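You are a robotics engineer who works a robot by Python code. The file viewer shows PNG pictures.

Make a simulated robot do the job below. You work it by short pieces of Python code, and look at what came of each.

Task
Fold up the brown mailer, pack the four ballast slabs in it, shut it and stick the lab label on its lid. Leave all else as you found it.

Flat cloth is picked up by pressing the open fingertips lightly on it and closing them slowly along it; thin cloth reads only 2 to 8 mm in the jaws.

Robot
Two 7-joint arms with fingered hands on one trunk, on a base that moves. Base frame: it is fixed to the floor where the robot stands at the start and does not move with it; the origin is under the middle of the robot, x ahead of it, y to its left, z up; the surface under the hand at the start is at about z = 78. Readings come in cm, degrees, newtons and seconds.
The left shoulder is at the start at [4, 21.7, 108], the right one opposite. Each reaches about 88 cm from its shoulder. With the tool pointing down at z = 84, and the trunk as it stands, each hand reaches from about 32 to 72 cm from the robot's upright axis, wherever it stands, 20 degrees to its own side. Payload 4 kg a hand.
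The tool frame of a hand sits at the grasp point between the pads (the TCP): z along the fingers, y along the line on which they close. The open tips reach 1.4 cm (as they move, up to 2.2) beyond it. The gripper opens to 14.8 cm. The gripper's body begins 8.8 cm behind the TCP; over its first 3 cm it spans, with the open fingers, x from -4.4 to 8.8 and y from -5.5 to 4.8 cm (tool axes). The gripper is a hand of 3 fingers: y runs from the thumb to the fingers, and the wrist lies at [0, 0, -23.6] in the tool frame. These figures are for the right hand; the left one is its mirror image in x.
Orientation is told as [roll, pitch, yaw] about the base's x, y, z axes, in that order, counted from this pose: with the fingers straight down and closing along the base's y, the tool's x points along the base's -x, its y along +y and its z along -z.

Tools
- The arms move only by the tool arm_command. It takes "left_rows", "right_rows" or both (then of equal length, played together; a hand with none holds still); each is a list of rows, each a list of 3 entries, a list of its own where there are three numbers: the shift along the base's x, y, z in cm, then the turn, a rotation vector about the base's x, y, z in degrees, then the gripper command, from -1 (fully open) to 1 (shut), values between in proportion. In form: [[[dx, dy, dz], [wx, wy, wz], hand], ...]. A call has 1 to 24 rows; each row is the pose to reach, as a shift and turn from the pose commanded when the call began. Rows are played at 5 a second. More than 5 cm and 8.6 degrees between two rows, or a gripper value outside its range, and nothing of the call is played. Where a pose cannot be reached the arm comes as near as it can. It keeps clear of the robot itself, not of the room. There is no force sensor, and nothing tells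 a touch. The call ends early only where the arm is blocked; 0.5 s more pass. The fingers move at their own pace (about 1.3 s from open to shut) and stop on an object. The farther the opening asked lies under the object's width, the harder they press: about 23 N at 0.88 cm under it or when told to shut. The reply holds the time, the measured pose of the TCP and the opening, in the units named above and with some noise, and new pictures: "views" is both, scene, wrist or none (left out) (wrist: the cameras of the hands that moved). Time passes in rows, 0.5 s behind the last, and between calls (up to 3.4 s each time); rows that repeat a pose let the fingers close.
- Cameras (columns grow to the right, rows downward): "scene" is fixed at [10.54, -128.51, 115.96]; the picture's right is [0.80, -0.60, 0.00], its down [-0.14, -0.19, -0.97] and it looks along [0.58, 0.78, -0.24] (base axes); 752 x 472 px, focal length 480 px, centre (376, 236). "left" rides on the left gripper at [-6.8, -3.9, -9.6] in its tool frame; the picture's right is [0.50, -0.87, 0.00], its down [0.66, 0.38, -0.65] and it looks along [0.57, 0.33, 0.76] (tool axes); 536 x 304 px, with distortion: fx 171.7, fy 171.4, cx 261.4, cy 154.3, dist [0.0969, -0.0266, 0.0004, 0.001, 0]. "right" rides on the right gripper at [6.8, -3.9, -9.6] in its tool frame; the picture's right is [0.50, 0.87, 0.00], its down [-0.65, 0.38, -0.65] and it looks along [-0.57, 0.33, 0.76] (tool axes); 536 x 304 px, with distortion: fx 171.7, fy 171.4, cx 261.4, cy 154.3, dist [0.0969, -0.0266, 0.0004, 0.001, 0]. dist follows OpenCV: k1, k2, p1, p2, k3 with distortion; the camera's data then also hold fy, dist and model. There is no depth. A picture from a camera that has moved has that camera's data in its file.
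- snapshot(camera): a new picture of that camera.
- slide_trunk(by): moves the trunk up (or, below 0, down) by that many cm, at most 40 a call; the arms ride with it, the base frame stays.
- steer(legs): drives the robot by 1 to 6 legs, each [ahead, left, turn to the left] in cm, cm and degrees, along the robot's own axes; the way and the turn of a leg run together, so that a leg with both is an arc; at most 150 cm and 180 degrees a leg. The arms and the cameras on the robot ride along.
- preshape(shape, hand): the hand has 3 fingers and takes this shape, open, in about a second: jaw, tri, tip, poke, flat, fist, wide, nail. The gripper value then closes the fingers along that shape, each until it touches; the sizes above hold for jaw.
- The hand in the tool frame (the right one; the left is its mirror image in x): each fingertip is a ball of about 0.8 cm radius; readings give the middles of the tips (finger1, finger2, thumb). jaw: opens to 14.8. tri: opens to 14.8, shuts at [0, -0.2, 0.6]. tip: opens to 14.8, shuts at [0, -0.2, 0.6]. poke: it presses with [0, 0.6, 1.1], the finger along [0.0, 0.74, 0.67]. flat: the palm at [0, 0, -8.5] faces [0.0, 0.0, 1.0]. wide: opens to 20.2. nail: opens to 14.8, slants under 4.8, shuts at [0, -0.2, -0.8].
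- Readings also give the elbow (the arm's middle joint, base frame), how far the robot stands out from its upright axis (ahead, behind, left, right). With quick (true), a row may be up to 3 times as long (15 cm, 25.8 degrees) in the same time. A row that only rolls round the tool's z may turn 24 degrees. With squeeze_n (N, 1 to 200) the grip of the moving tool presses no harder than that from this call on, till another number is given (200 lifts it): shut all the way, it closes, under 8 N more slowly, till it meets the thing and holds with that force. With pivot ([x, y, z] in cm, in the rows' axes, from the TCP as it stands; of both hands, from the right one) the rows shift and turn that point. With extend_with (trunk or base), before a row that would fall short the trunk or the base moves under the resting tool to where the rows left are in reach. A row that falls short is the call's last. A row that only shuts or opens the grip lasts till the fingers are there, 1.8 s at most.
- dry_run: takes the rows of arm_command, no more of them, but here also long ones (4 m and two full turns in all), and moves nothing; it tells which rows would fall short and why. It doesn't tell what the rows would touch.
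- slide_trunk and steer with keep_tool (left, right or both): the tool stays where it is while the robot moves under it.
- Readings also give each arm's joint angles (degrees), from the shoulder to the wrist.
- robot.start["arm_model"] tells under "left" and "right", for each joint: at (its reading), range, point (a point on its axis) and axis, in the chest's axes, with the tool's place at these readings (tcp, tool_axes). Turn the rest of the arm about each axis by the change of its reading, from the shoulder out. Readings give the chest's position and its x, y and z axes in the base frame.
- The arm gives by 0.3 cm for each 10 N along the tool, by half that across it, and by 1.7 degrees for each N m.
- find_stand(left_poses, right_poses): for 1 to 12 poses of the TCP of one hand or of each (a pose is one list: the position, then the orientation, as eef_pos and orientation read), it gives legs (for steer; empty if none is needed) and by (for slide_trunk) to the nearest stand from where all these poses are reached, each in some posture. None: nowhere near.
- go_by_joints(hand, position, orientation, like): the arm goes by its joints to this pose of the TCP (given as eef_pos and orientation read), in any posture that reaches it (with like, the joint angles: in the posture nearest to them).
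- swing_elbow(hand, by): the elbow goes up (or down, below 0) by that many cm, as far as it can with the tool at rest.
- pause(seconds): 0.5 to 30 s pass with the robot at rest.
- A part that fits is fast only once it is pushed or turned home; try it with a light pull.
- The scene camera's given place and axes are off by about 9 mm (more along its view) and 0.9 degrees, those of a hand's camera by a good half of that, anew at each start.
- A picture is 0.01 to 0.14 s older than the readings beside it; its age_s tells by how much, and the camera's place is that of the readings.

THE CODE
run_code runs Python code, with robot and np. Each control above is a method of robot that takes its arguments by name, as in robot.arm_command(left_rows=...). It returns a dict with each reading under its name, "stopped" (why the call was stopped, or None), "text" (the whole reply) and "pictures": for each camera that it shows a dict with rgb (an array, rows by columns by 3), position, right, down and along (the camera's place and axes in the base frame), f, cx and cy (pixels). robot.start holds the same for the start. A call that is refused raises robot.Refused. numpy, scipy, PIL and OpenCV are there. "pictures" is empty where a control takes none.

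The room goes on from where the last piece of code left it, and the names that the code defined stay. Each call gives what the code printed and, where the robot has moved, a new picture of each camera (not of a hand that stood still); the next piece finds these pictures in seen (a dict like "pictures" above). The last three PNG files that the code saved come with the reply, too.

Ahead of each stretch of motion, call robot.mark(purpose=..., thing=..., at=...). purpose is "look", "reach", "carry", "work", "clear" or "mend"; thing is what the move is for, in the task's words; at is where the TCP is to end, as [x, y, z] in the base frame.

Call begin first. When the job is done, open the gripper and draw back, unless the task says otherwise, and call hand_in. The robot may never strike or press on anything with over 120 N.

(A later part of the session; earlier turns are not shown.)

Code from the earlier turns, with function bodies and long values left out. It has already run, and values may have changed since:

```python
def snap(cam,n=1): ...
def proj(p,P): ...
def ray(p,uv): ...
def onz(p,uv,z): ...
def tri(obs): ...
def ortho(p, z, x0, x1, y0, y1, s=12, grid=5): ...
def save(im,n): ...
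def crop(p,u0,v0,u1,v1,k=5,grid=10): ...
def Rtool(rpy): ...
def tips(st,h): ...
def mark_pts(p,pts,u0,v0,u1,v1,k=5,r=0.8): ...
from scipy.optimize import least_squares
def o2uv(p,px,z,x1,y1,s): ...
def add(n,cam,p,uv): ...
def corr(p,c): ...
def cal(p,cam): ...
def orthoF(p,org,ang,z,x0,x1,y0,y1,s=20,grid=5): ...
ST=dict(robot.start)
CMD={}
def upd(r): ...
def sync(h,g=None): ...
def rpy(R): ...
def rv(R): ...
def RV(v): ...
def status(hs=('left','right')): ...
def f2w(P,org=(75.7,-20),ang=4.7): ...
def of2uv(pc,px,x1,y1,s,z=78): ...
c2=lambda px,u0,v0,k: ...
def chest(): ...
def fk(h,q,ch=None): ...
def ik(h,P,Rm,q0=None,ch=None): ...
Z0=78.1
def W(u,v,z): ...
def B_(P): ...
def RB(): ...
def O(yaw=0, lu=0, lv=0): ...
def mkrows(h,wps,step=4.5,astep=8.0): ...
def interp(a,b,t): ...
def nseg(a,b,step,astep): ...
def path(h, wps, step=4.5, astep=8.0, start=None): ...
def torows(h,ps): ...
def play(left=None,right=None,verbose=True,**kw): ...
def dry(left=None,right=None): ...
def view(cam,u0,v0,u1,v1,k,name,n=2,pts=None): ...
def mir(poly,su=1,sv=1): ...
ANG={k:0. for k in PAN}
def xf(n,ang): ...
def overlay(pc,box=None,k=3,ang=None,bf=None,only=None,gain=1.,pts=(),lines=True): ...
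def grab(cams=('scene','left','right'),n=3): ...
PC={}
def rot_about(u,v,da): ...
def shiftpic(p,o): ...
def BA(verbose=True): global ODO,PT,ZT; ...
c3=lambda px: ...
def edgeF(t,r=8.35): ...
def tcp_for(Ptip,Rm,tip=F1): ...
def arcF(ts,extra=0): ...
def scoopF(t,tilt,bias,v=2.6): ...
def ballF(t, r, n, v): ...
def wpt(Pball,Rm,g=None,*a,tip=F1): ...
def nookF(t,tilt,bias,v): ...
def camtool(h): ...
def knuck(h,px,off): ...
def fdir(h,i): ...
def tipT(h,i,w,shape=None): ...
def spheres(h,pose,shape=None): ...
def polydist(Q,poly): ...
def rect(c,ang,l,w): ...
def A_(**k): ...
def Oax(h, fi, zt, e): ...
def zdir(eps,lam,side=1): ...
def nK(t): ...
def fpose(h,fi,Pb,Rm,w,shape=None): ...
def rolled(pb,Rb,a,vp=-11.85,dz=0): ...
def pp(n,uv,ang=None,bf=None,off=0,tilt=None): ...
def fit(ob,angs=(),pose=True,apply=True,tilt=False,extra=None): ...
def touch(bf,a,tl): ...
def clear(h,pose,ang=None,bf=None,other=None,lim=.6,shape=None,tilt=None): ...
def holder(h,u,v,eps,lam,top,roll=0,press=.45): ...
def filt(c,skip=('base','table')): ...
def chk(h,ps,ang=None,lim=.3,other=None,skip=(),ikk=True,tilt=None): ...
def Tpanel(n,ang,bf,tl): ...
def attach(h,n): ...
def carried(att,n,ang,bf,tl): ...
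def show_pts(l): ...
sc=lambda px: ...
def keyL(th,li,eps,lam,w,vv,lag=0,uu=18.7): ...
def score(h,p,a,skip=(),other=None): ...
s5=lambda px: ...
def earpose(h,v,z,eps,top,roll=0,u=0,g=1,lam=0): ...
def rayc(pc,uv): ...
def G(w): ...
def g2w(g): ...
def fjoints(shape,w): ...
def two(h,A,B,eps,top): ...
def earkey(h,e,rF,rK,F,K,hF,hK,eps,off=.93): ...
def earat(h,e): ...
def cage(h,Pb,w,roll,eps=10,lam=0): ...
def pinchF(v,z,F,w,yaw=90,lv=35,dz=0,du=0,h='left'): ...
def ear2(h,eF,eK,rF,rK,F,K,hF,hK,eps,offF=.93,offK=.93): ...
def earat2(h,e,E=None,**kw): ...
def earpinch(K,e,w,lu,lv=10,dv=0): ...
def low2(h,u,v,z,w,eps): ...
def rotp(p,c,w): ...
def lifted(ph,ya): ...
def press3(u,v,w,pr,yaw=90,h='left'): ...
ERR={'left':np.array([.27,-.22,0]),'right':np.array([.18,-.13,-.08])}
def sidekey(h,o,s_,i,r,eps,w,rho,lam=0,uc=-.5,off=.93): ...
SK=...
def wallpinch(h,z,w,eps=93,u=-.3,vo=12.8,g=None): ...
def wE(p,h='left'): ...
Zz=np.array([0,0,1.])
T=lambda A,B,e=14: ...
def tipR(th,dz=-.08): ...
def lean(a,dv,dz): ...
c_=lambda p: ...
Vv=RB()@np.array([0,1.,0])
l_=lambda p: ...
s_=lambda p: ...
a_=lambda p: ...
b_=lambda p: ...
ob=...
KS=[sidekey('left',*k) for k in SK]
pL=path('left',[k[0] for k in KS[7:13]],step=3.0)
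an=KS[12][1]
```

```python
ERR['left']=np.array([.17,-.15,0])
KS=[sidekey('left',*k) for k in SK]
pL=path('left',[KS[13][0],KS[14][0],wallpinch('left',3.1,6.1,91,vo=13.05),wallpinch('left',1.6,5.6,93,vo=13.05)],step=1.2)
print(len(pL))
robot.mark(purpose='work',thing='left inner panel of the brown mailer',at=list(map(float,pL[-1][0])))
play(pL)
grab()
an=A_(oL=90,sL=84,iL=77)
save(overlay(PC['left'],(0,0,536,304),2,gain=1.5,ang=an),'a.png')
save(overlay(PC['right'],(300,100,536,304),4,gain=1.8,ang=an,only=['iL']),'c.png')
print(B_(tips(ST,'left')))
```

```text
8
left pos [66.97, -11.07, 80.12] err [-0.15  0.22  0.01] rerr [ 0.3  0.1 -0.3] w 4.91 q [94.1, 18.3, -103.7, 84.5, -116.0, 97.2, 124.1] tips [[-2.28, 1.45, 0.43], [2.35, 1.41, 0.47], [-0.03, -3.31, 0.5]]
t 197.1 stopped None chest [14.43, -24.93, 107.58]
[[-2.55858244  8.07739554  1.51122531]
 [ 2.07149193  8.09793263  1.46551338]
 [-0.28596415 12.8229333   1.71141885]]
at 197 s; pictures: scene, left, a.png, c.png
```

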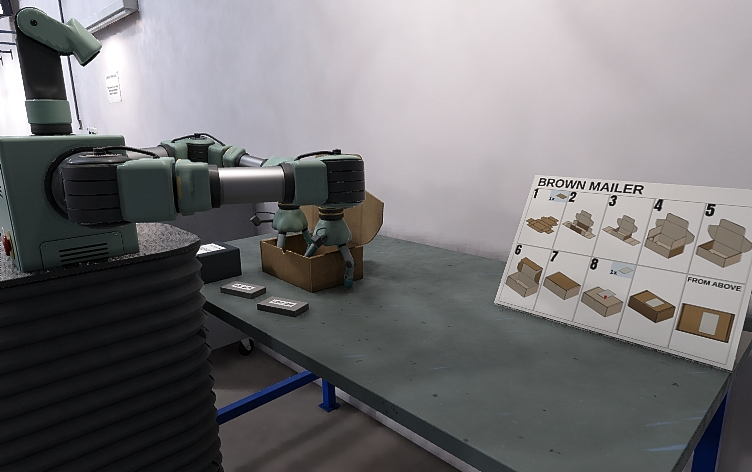

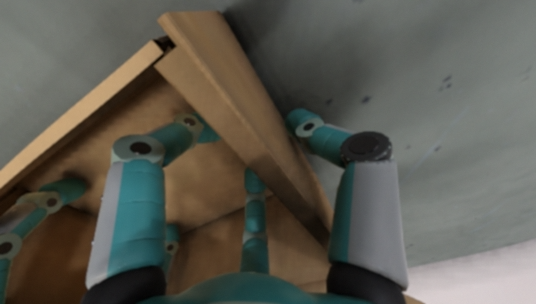

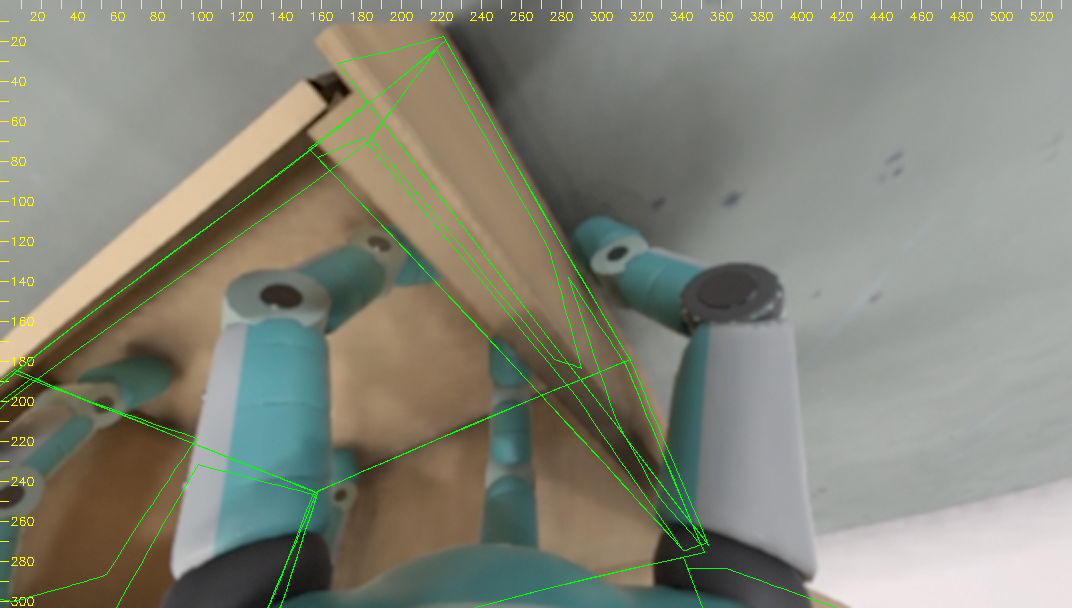

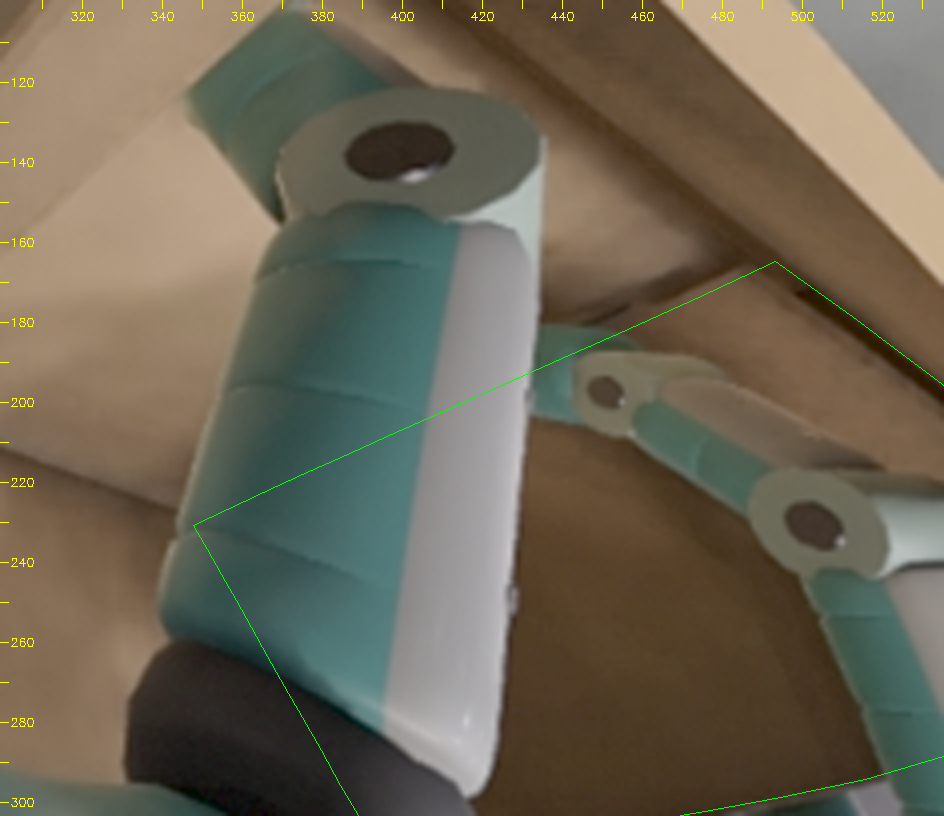

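```python
pL=[wallpinch('left',1.55,w,93,vo=12.9) for w in (4.2,3.4,2.6,1.9,1.4)]
pz=wallpinch('left',1.55,1.4,93,vo=12.85,g=1)
pL+=[pz]*4
robot.mark(purpose='work',thing='left inner panel tabs of the brown mailer',at=list(map(float,pz[0])))
play(pL)
grab()
an=A_(oL=90,sL=90,iL=90)
save(overlay(PC['left'],(0,0,536,304),2,gain=1.5,ang=an,lines=False),'a.png')
save(overlay(PC['right'],(400,120,536,260),7,gain=1.8,ang=an,only=['iL']),'c.png')
print(B_(tips(ST,'left')))
```

```text
left pos [66.67, -9.41, 80.37] err [-0.3  -0.01  0.2 ] rerr [ 0.1  0.2 -0.4] w 1.99 q [94.3, 21.1, -103.8, 86.4, -116.1, 96.8, 123.3] tips [[-0.49, 0.62, -0.01], [0.62, 0.61, 0.04], [-0.04, -1.39, 0.38]]
t 200.1 stopped None chest [14.46, -24.97, 107.58]
[[-0.93778631 10.55109346  2.24816707]
 [ 0.1720932  10.55664424  2.1949067 ]
 [-0.47573339 12.57631292  1.9658671 ]]
at 200 s; pictures: scene, left, a.png, c.png
```

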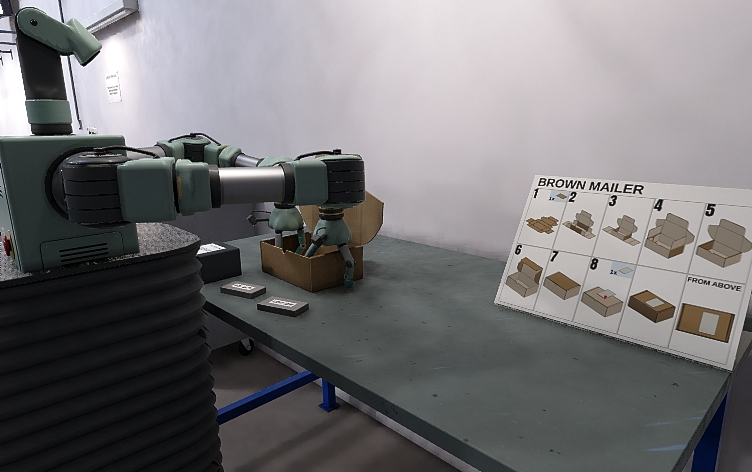

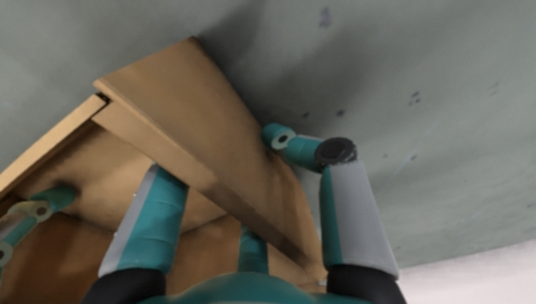

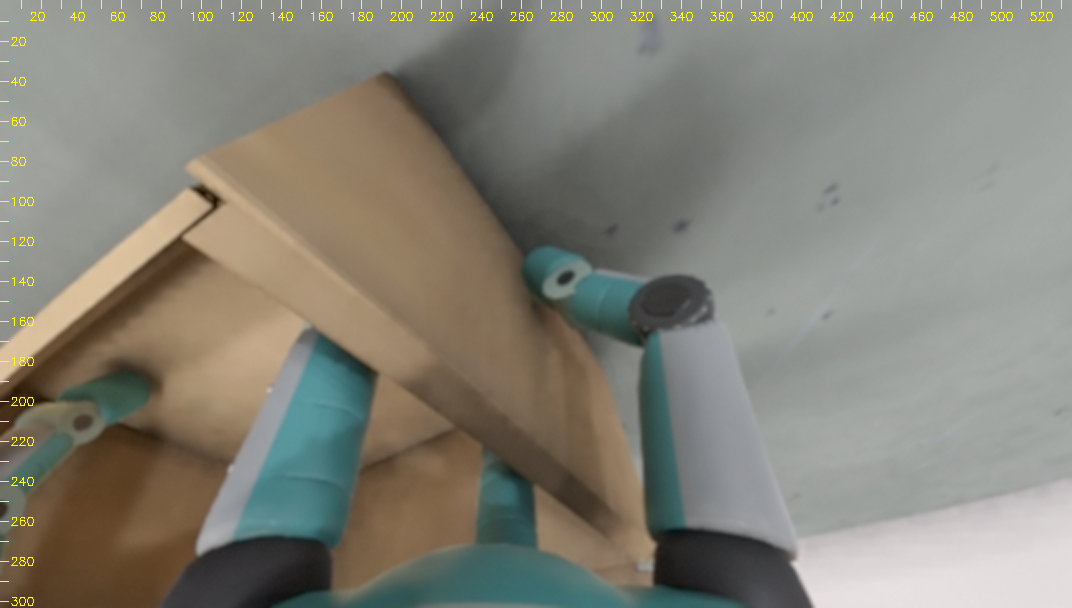

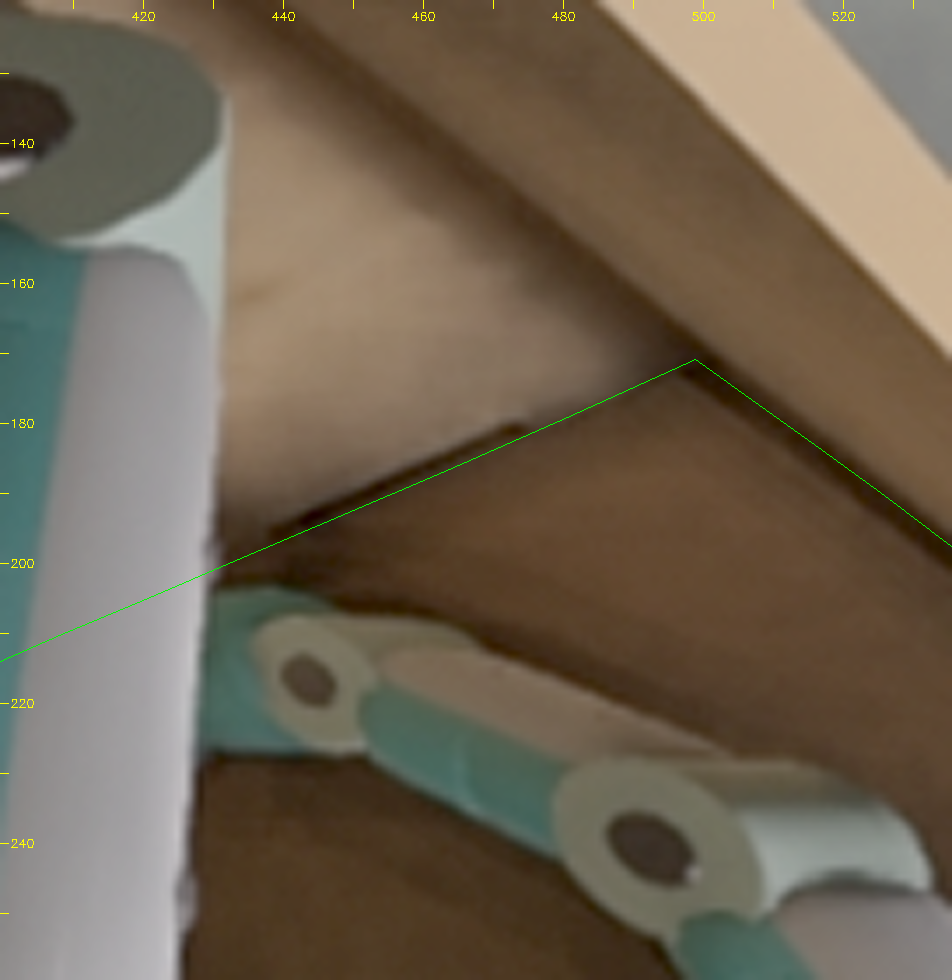

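```python
ANG.update(oL=90,sL=90,iL=90,eFL=90,eKL=90,F=92)
print({k:ST[k] for k in ST if 'stand' in k or 'base' in k or 'ahead' in k})
SL={'s119':[52,-37.5,115.5],'s120':[49.2,-21.7,113.5],'s118':[76.7,17.8,183],'s121':[46.2,19,117]}
def slabpose(h,s,zb,w,g=None,lean=0,along=0):
    Rm=Rtool([0,0,s[2]]);c=np.array([s[0],s[1],Z0+zb])+Rm[:,0]*along
    Rm=RV(Rm[:,1]*lean)@Rm
    return [c+Rm[:,1]*1.05-Rm[:,2]*.6+ERR[h],Rm,G(w) if g is None else g]
for n,h in (('s119','right'),('s120','right'),('s118','left'),('s121','left')):
    for zb in (8,.9):
        p=slabpose(h,SL[n],zb,10.5);q,e=ik(h,p[0],p[1]);print(n,zb,q,e,filt(clear(h,p,lim=.8)))
p=slabpose('left',SL['s118'],.9,10.5)
print(robot.dry_run(left_rows=torows('left',[[W(0,11,12),CMD['left'][1],0],p]))['text'])
print(robot.find_stand(left_poses=[list(map(float,p[0]))+list(map(float,rpy(p[1])))])['text'])
```

```text
{'stands out': [61.6, 27.6, 39.3, 41.1]}
s119 8 [ 105.9   42.8 -104.4  133.2 -112.5   95.3   40.1] 0.0 {}
s119 0.9 [ 100.3   40.9 -113.6  132.7 -120.7   86.    46.6] 0.0 {'f2tip/s119': 0.8}
s120 8 [ 102.    14.8  -98.   122.7 -111.6   95.4   60.1] 0.0 {}
s120 0.9 [  96.    13.4 -106.1  122.2 -118.9   88.6   64.9] 0.0 {'f2tip/s120': 0.8}
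s118 8 [  95.    20.7 -106.    21.5 -109.8  108.3   52.4] 0.02 {}
s118 0.9 [  87.8   19.9 -102.8   19.4 -109.   100.6   55. ] 0.02 {}
s121 8 [ 112.    78.5 -109.9  123.2 -120.1  108.2   30.3] 0.0 {}
s121 0.9 [ 103.2   77.8 -114.6  122.8 -122.3   94.2   37.5] 0.0 {'f1tip/s121': 0.7}
every row is in reach
left fingertips at the last pose, as now bent (base frame): [[76.2, 16.2, 79.6], [77.3, 16.3, 79.5], [76.6, 18.3, 79.2]]
legs: [[7.5, 0.0, 0.0], [0.0, 0.0, -30.0]]
by: -20.0
at 200 s; pictures: scene
```

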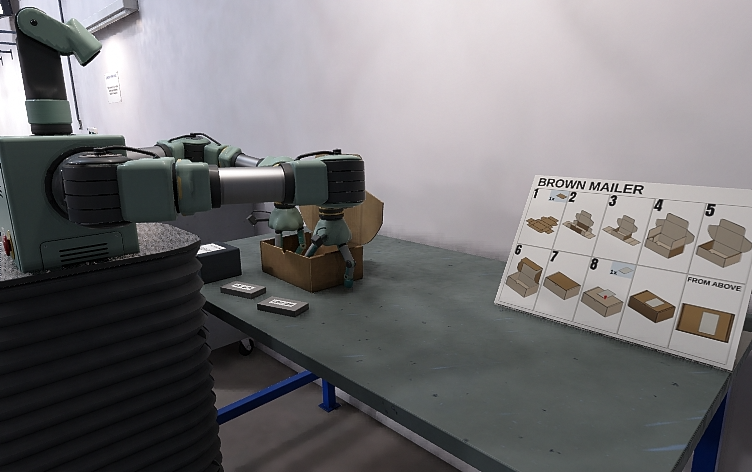

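```python
L0=CMD['left'];R0=CMD['right']
HL=slabpose('left',SL['s118'],6.5,10.5);HR=slabpose('right',SL['s119'],6.5,10.5)
pL=path('left',[(None,None,G(4)),(L0[0]+Zz*.4-Vv*.1,None,G(6)),(W(-.3,11.2,5)+ERR['left'],O(180),None),(W(-.3,11.3,11)+ERR['left'],None,None),(W(1,22,11.5),None,G(8)),(HL[0]+Zz*2,HL[1],HL[2]),HL],step=4)
r1=[W(0,-9.3,10.9),O(4),G(9)]
pR=[R0]*2+path('right',[(R0[0]+Zz*2,None,None),r1],step=4)
pR+=path('right',[(W(-8,-12.5,11.8),interp(r1,HR,.45)[1],G(9)),(HR[0]+Zz*3.8,interp(r1,HR,.92)[1],HR[2]),HR],start=pR[-1],astep=8.4)
print(len(pL),len(pR))
chk('left',pL,lim=.4,other=pR);chk('right',pR,lim=.4)
dry(pL,pR)
```

```text
14 20
0 {'f1tip/base': 0.4, 'f2tip/base': 0.4, 'f1tip/iL': 0.3, 'f2tip/iL': 0.3} 
last q [  94.1   20.6 -109.2   21.8 -105.4  105.5   53.7]
0 {'f1dist/base': 0.2, 'f1tip/base': -0.7, 'f2dist/base': 0.2, 'f2tip/base': -0.7, 'f1tip/table': -0.5, 'f2tip/table': -0.5, 'thtip/table': -0.5} 
1 {'f1dist/base': 0.2, 'f1tip/base': -0.7, 'f2dist/base': 0.2, 'f2tip/base': -0.7, 'f1tip/table': -0.5, 'f2tip/table': -0.5, 'thtip/table': -0.5} 
last q [ 103.4   42.8 -104.6  133.4 -115.1   95.    40.9]
every row is in reach
left fingertips at the last pose, as now bent (base frame): [[76.2, 16.2, 85.2], [77.3, 16.3, 85.1], [76.6, 18.3, 84.8]]
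right fingertips at the last pose, as now bent (base frame): [[50.6, -43.5, 84.6], [46.5, -34.8, 84.7], [56.0, -35.6, 84.7]]
at 200 s; pictures: scene
```

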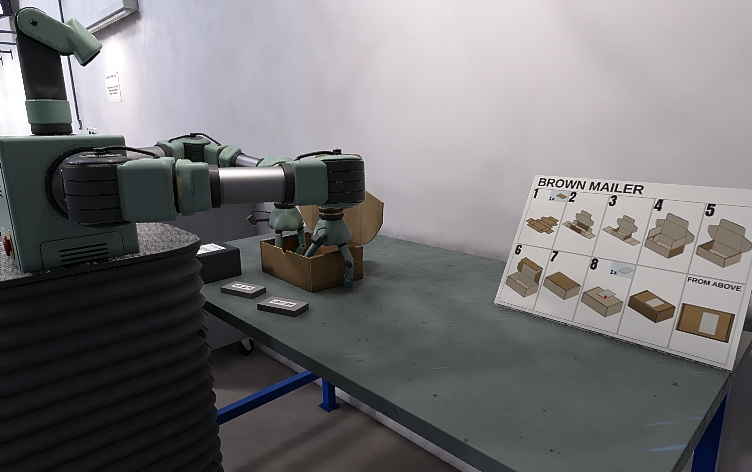

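```python
robot.mark(purpose='clear',thing='left side wall of the brown mailer',at=list(map(float,pL[2][0])))
play(pL[:3])
grab(('right','left'))
save(overlay(PC['right'],(400,120,536,260),7,gain=1.8,only=['iL']),'c.png')
```

```text
left pos [66.6, -9.33, 83.19] err [-0.38  0.19  0.09] rerr [ 0.4  0.1 -0.3] w 5.99 q [96.5, 23.0, -101.6, 87.8, -113.8, 97.8, 122.0] tips [[-3.34, 1.95, 0.56], [3.22, 1.86, 0.6], [-0.03, -3.75, 0.59]]
t 202.1 stopped None chest [14.49, -24.9, 107.54]
at 202 s; pictures: scene, left, c.png
```

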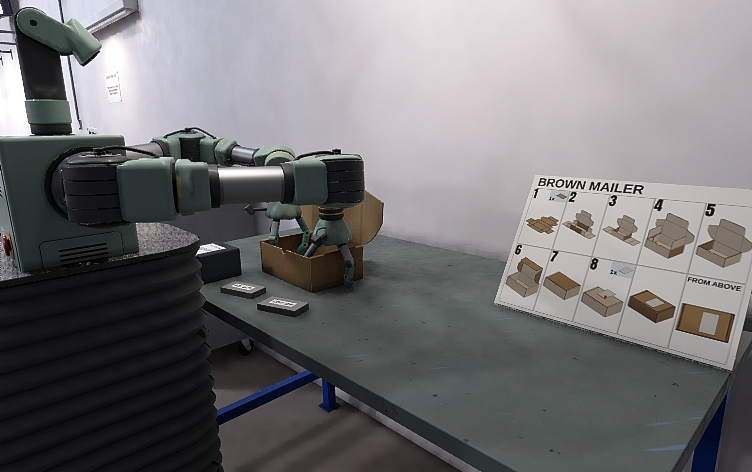

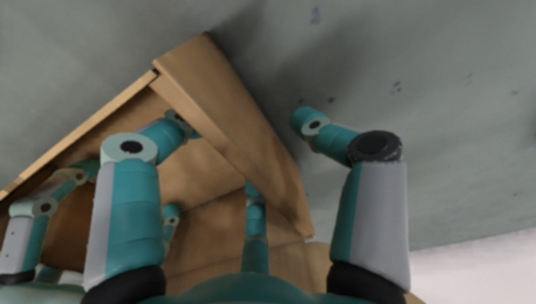

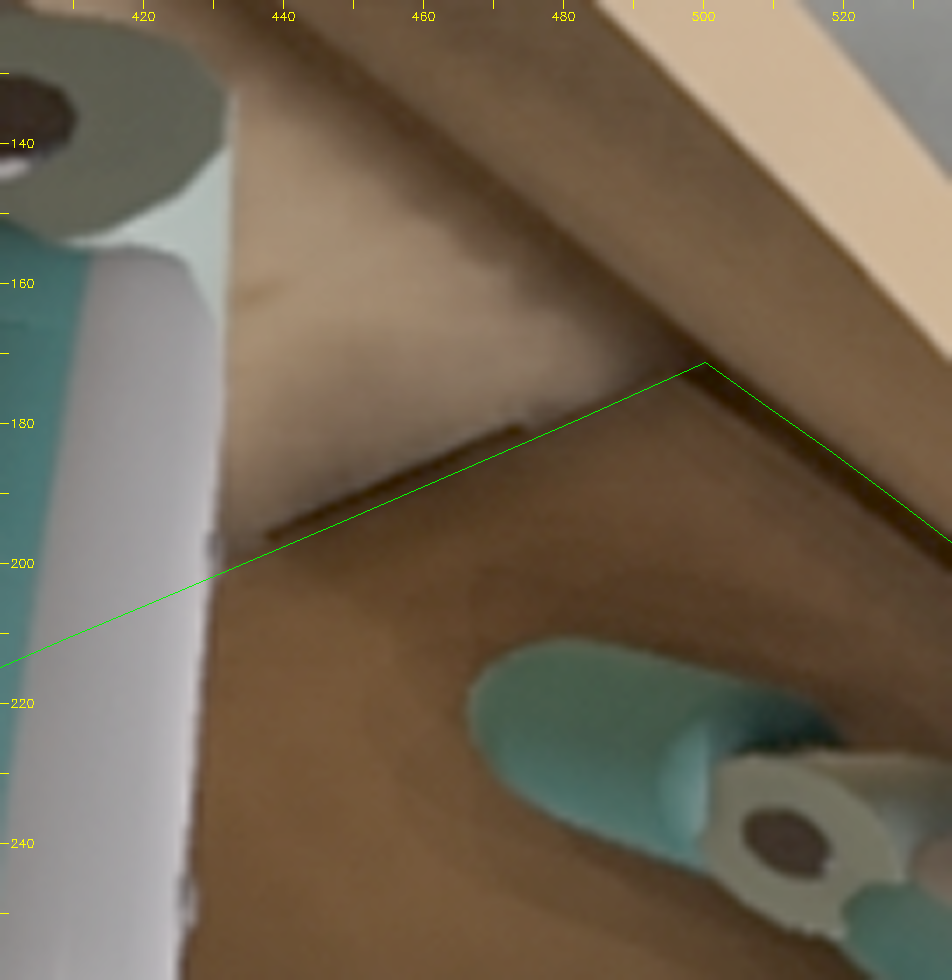

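```python
robot.mark(purpose='reach',thing='ballast slabs',at=list(map(float,HR[0])))
play(pL[3:],pR[2:])
grab()
def slabrect(s,z=79.45):
    Rm=Rtool([0,0,s[2]]);c=np.array([s[0],s[1],z]);return np.array([c+Rm[:,0]*a*5+Rm[:,1]*b*2.45 for a,b in ((1,1),(1,-1),(-1,-1),(-1,1))])
def slabview(cam,n,box=(0,0,536,304),k=2):
    return overlay(PC[cam],box,k,gain=1.5,lines=False,pts=slabrect(SL[n]))
save(slabview('left','s118'),'a.png');save(slabview('right','s119'),'b.png')
save(overlay(PC['scene'],(200,130,470,340),4),'c.png')
```

```text
left pos [77.12, 16.95, 84.92] err [ 0.2   0.35 -0.28] rerr [0.3 0.2 0.1] w 10.18 q [95.1, 22.7, -109.8, 26.1, -105.0, 104.5, 56.4] tips [[-5.16, 3.06, 0.55], [5.2, 2.97, 0.59], [0.01, -6.12, 0.57]]
right pos [50.92, -37.81, 85.25] err [-0.28  0.34  0.15] rerr [0.1 0.3 0. ] w 10.41 q [103.0, 42.6, -103.1, 134.8, -115.4, 96.2, 42.1] tips [[5.22, 2.99, 0.64], [-5.2, 2.97, 0.56], [0.0, -6.02, 0.57]]
t 207.2 stopped None chest [14.66, -24.82, 107.56]
at 207 s; pictures: scene, right, left, a.png, b.png, c.png
```

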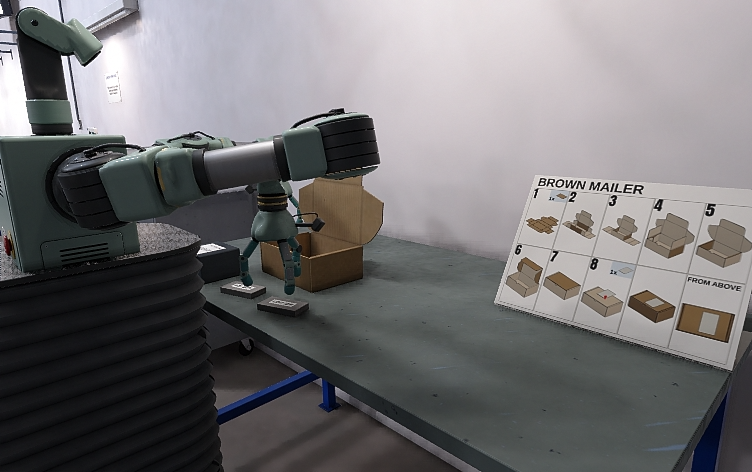

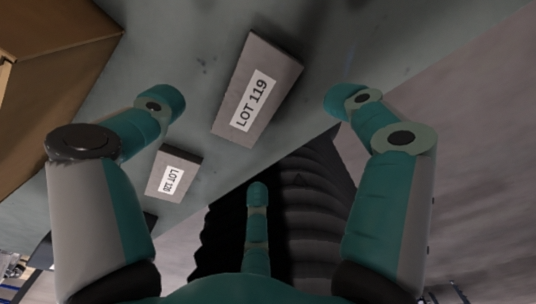

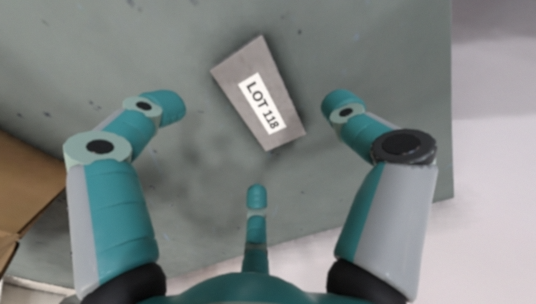

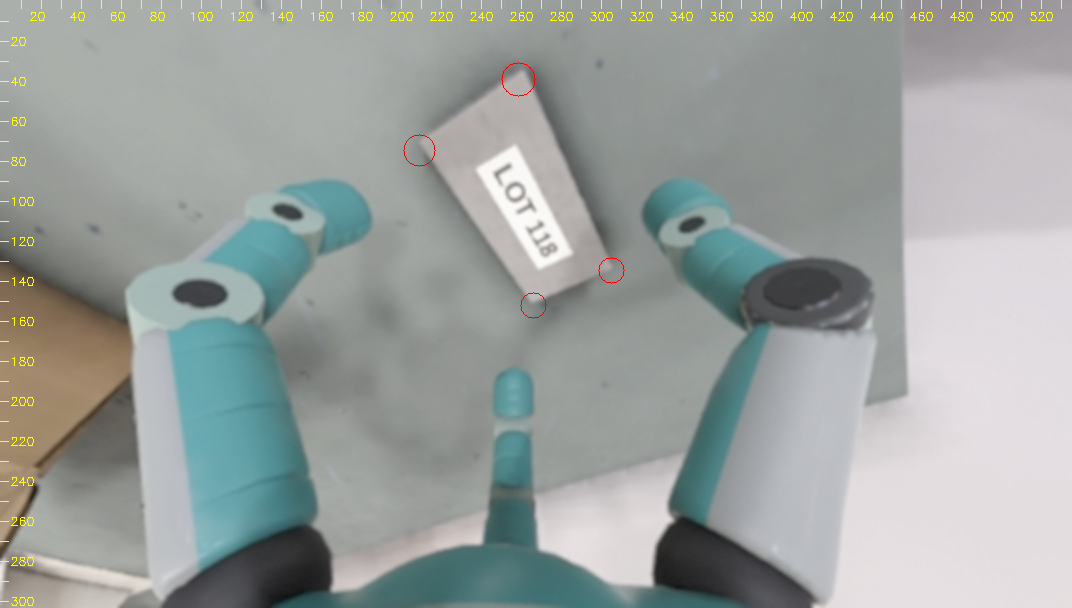

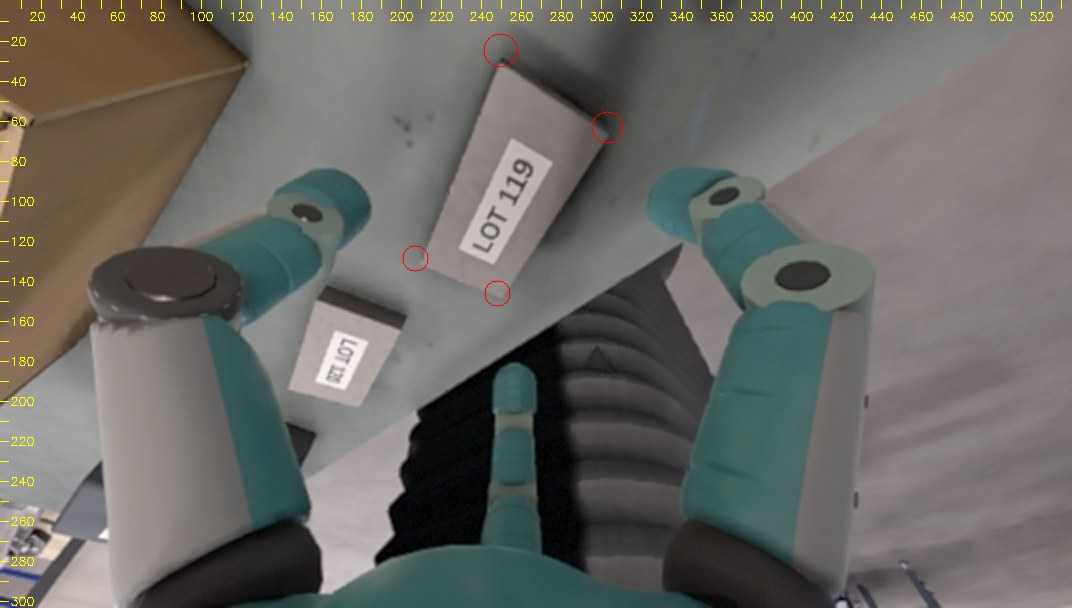

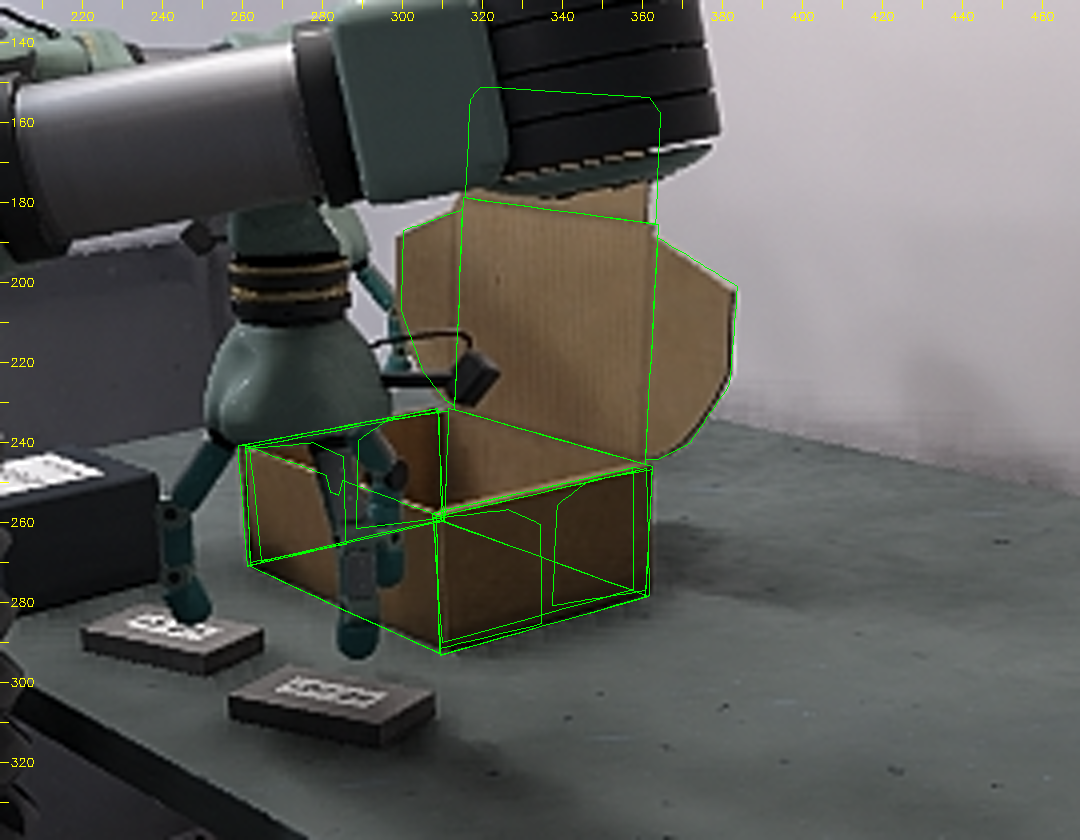

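```python
def meas(cam,px,k=2,z=79.45,o=(0,0)):
    P=[]
    for p in px:
        c,d=rayc(PC[cam],c2(p,o[0],o[1],k));P.append(c+d*(z-c[2])/d[2])
    P=np.array(P);E=np.roll(P,-1,0)-P;Ls=np.linalg.norm(E,axis=1);i=int(np.argmax(Ls));d=E[i]-E[(i+2)%4]
    print('centre',P.mean(0).round(2),'sides',Ls.round(2),'ang',round(np.degrees(np.arctan2(d[1],d[0]))%180,1));return P
meas('left',[(524,68),(421,142),(533,303),(611,268)])
meas('right',[(502,66),(606,135),(503,297),(420,259)])
meas('right',[(321,300),(402,333),(359,407),(288,388)]);
```

```text
centre [76.52 17.99 79.45] sides [ 4.98 10.05  4.88 10.05] ang 1.6
centre [ 51.69 -37.47  79.45] sides [4.79 9.84 5.08 9.6 ] ang 116.2
centre [ 48.89 -21.56  79.45] sides [ 4.83  9.8   4.98 10.05] ang 112.6
at 207 s; pictures: none, as the robot has not moved
```

```python
SL['s118']=[76.5,18.0,181.8];SL['s119']=[51.7,-37.47,116];SL['s120']=[48.95,-21.6,113]
ERR['left']=np.array([-.1,-.3,.2]);ERR['right']=np.array([.26,-.32,-.12])
GL=slabpose('left',SL['s118'],.92,10.5);GR=slabpose('right',SL['s119'],.92,10.5)
pL=path('left',[(GL[0]+Zz*2.8,GL[1],None),(GL[0]+Zz*.8,None,None),GL])
pR=path('right',[(GR[0]+Zz*2.8,GR[1],None),(GR[0]+Zz*.8,None,None),GR])
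robot.mark(purpose='reach',thing='ballast slabs',at=list(map(float,GR[0])))
play(pL,pR)
print(tips(ST,'left')-[0,0,Z0],tips(ST,'right')-[0,0,Z0])
grab(('left','right'))
save(slabview('left','s118'),'a.png');save(slabview('right','s119'),'b.png')
```

```text
left pos [76.46, 16.82, 79.79] err [ 0.03  0.17 -0.03] rerr [ 0.2  0.2 -0. ] w 10.18 q [90.7, 25.1, -107.8, 31.6, -104.6, 97.7, 61.4] tips [[-5.16, 3.06, 0.55], [5.2, 2.97, 0.59], [0.01, -6.12, 0.57]]
right pos [50.88, -37.86, 79.58] err [-0.14  0.39  0.08] rerr [0.1 0.3 0.2] w 10.41 q [95.9, 42.2, -107.2, 134.2, -123.7, 92.5, 44.4] tips [[5.22, 2.99, 0.64], [-5.2, 2.97, 0.56], [0.0, -6.02, 0.57]]
t 208.3 stopped None chest [14.66, -24.81, 107.56]
[[71.39667744 13.60130747  1.14733713]
 [81.74853252 14.01681119  1.07148863]
 [76.27578569 22.93918552  1.1413347 ]] [[ 50.4988856  -43.86276915   0.83222358]
 [ 45.91674144 -34.50469089   0.94852538]
 [ 56.2787664  -35.20117836   0.88899335]]
at 208 s; pictures: scene, right, left, a.png, b.png
```

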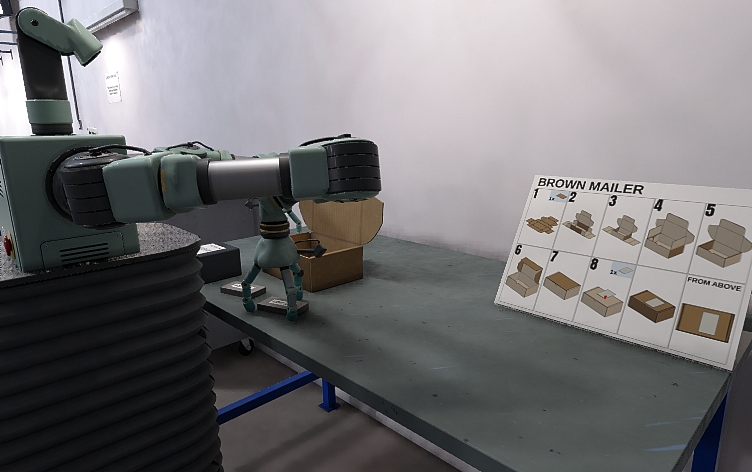

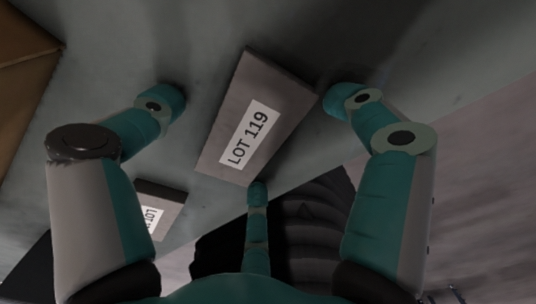

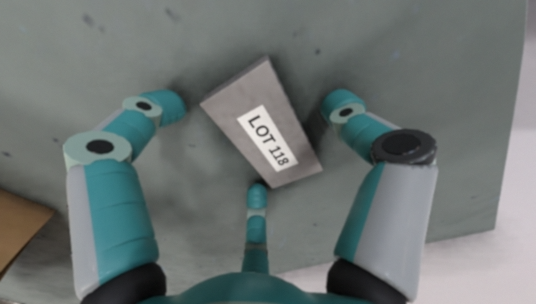

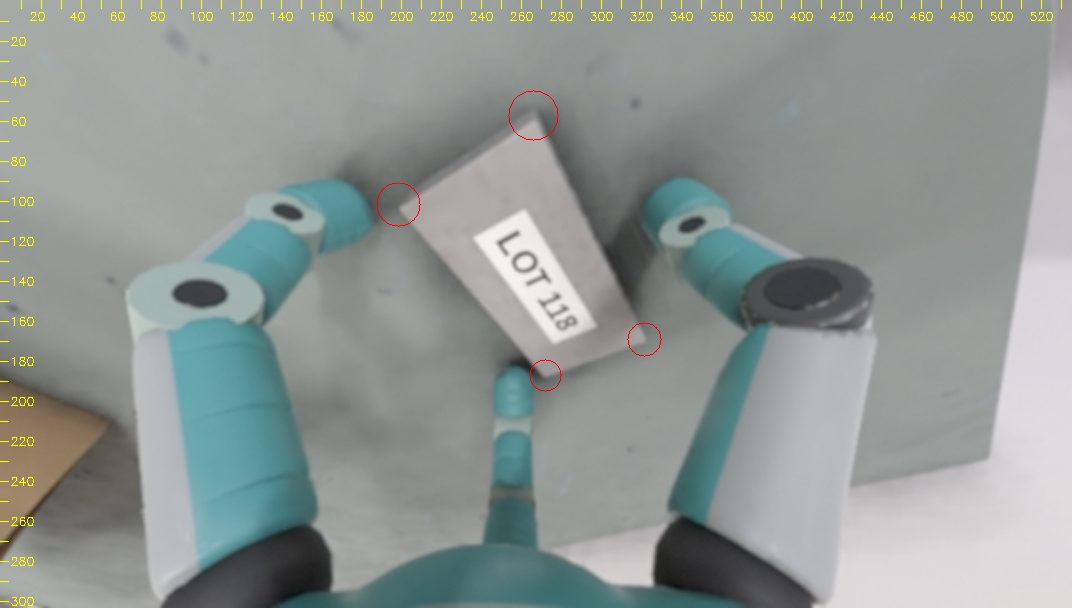

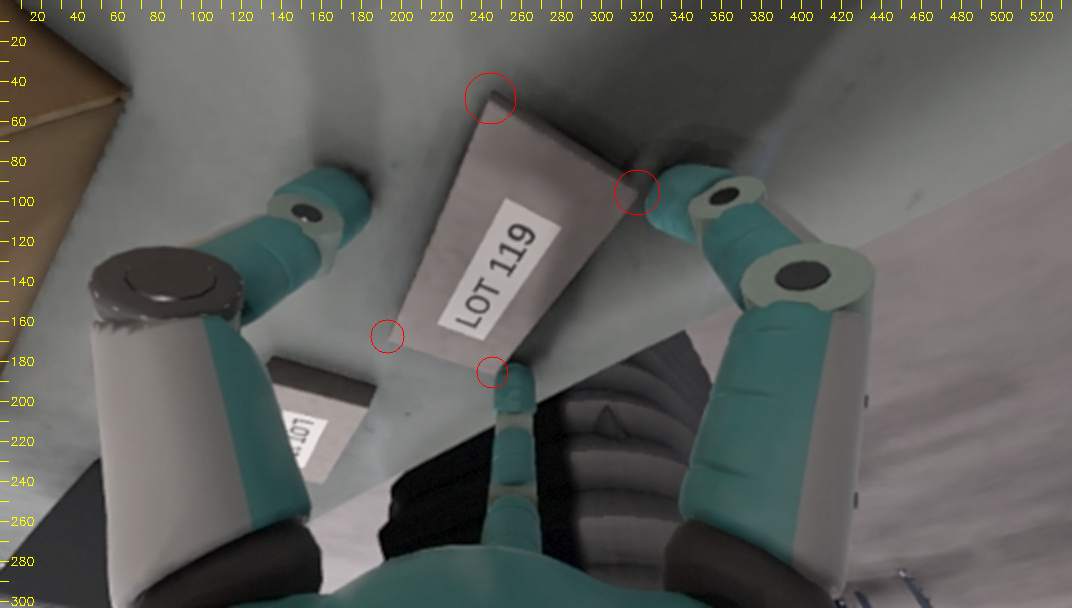

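```python
GL=[CMD['left'][0]-Zz*.22,CMD['left'][1],G(8.5)];GR=[CMD['right'][0],CMD['right'][1],G(8.5)]
sh=lambda p,g=1,d=(0,0,0):[p[0]+np.array(d,float),p[1],g]
pL=[GL]+[sh(GL)]*4+[sh(GL,1,(0,0,.8)),sh(GL,1,(-.1,0,2.5))]
pR=[GR]+[sh(GR)]*4+[sh(GR,1,(0,0,.8)),sh(GR,1,(0,0,2.5))]
robot.mark(purpose='carry',thing='ballast slabs',at=list(map(float,pR[-1][0])))
play(pL,pR)
grab()
save(overlay(PC['scene'],(200,130,470,340),4,lines=False),'c.png')
```

```text
left pos [76.06, 16.82, 82.12] err [-0.27  0.17  0.02] rerr [ 0.1  0.2 -0. ] w 5.45 q [93.8, 27.1, -108.5, 36.0, -105.2, 99.8, 62.6] tips [[-1.21, 1.47, 0.11], [0.98, 1.53, 0.14], [-0.03, -4.49, 0.57]]
right pos [51.03, -38.02, 82.04] err [0.01 0.23 0.04] rerr [0.  0.4 0.2] w 5.59 q [100.3, 42.4, -106.4, 134.8, -119.0, 93.1, 43.5] tips [[1.39, 1.43, 0.31], [-1.54, 1.35, 0.29], [-0.04, -4.45, 0.61]]
t 212.3 stopped None chest [14.53, -24.77, 107.27]
at 212 s; pictures: scene, right, left, c.png
```

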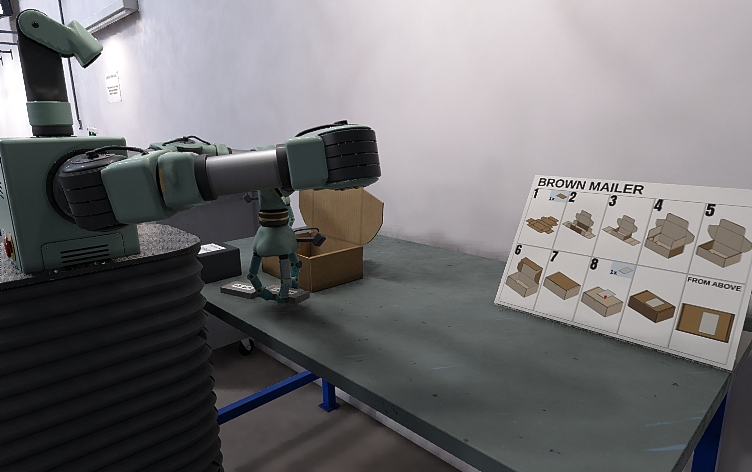

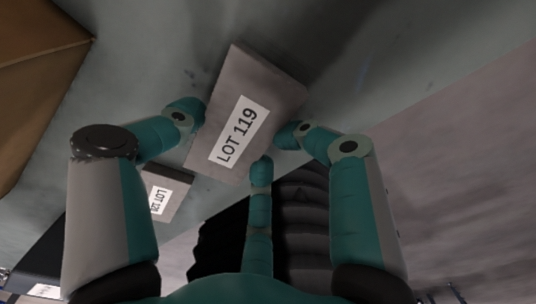

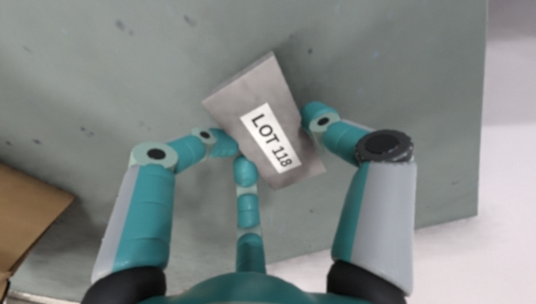

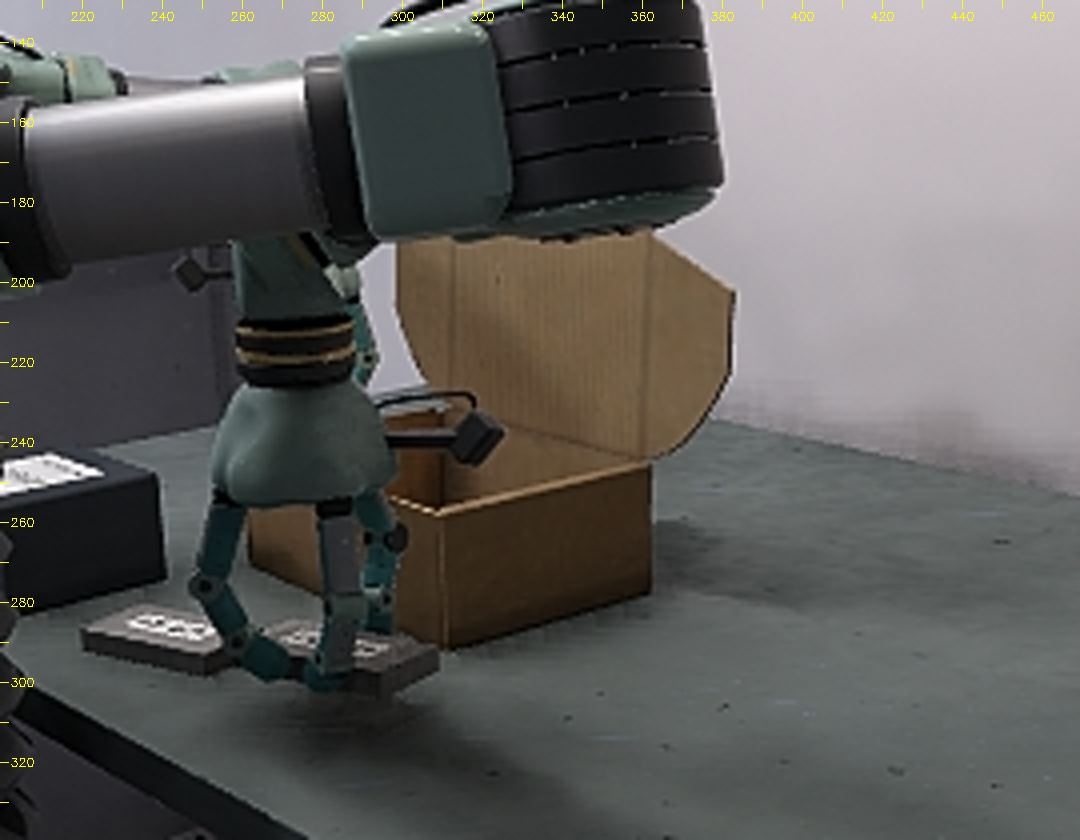

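```python
save(overlay(PC['left'],(180,30,350,210),5,gain=1.5,lines=False),'a.png');save(overlay(PC['right'],(160,25,330,205),5,gain=1.8,lines=False),'b.png')
```

```text
at 212 s; pictures: a.png, b.png
```

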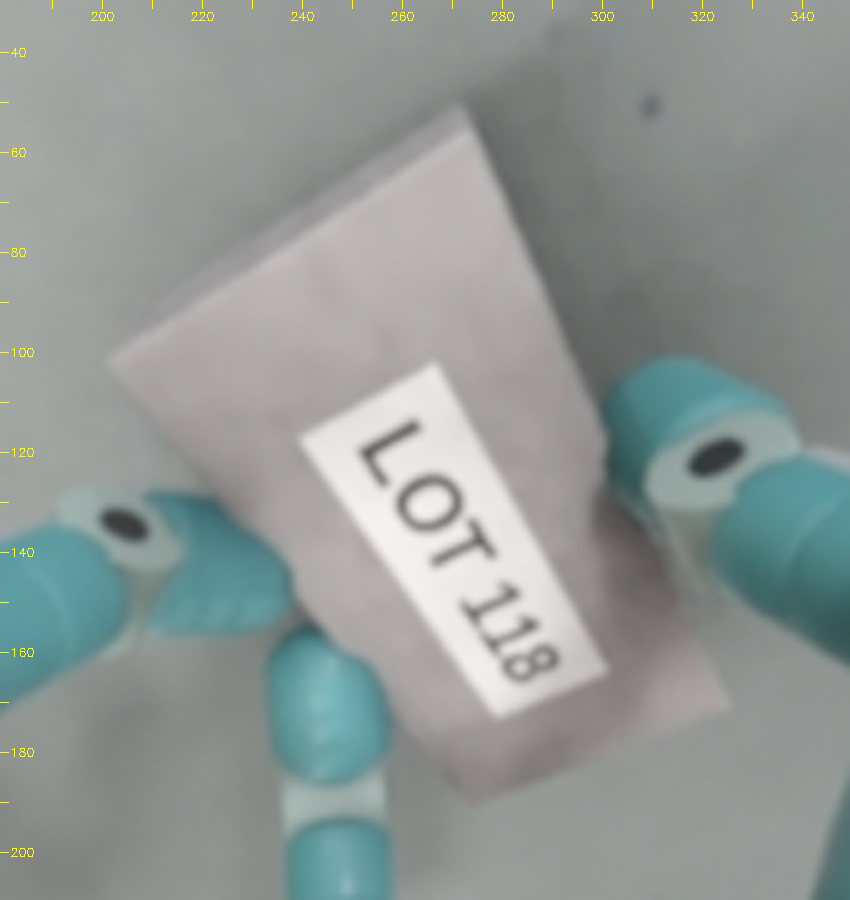

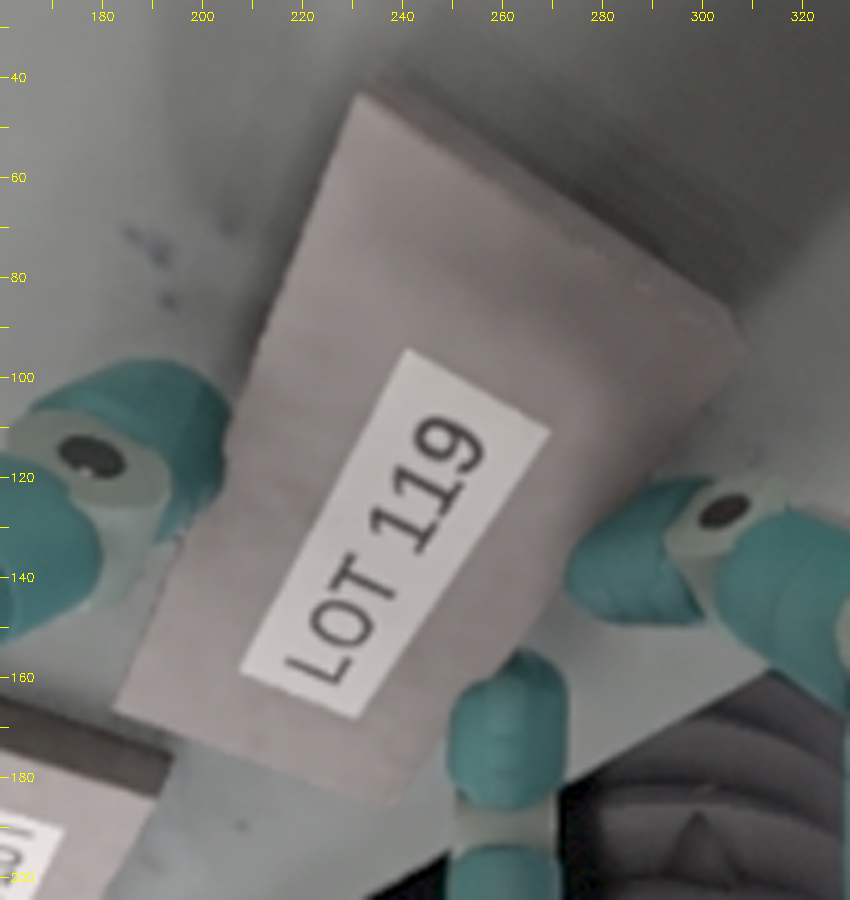

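```python
def inhand(h,px,o,k=5):
    Rh=Rtool(ST[h+'_orientation']);Ph=np.array(ST[h+'_eef_pos']);uv=np.array([c2(p,o[0],o[1],k) for p in px])
    Cn=np.array([(5,2.45,0),(5,-2.45,0),(-5,-2.45,0),(-5,2.45,0)],float)
    P0=proj(PC[h],Ph+(Cn+[0,-1.05,.15])@Rh.T);idx=[int(np.argmin(np.linalg.norm(uv-p,axis=1))) for p in P0];uv=uv[idx]
    f=lambda x:(proj(PC[h],Ph+(Cn@RV(x[3:]).T+x[:3])@Rh.T)-uv).ravel()
    so=least_squares(f,[0,-1.05,.15,0,0,0]);x=so.x
    print(h,'top centre (tool)',x[:3].round(2),'rot',x[3:].round(1),'res',np.abs(so.fun).max().round(1))
    print(' tips in slab frame',((np.array(ST[h+'_fingertips'])-x[:3])@RV(x[3:])).round(2).tolist());return x
xL=inhand('left',[(476,127),(108,360),(472,806),(732,708)],(180,30))
xR=inhand('right',[(358,92),(748,350),(392,806),(113,710)],(160,25))
```

```text
left top centre (tool) [ 0.09 -1.6  -0.05] rot [-2.6 -0.5  1.4] res 0.4
 tips in slab frame [[-1.22, 3.09, 0.32], [0.97, 3.1, 0.33], [-0.18, -2.91, 0.49]]
right top centre (tool) [-0.39 -1.43 -0.2 ] rot [-0.5  0.8  0.8] res 0.8
 tips in slab frame [[1.81, 2.83, 0.56], [-1.12, 2.79, 0.5], [0.29, -3.04, 0.79]]
at 212 s; pictures: none, as the robot has not moved
```

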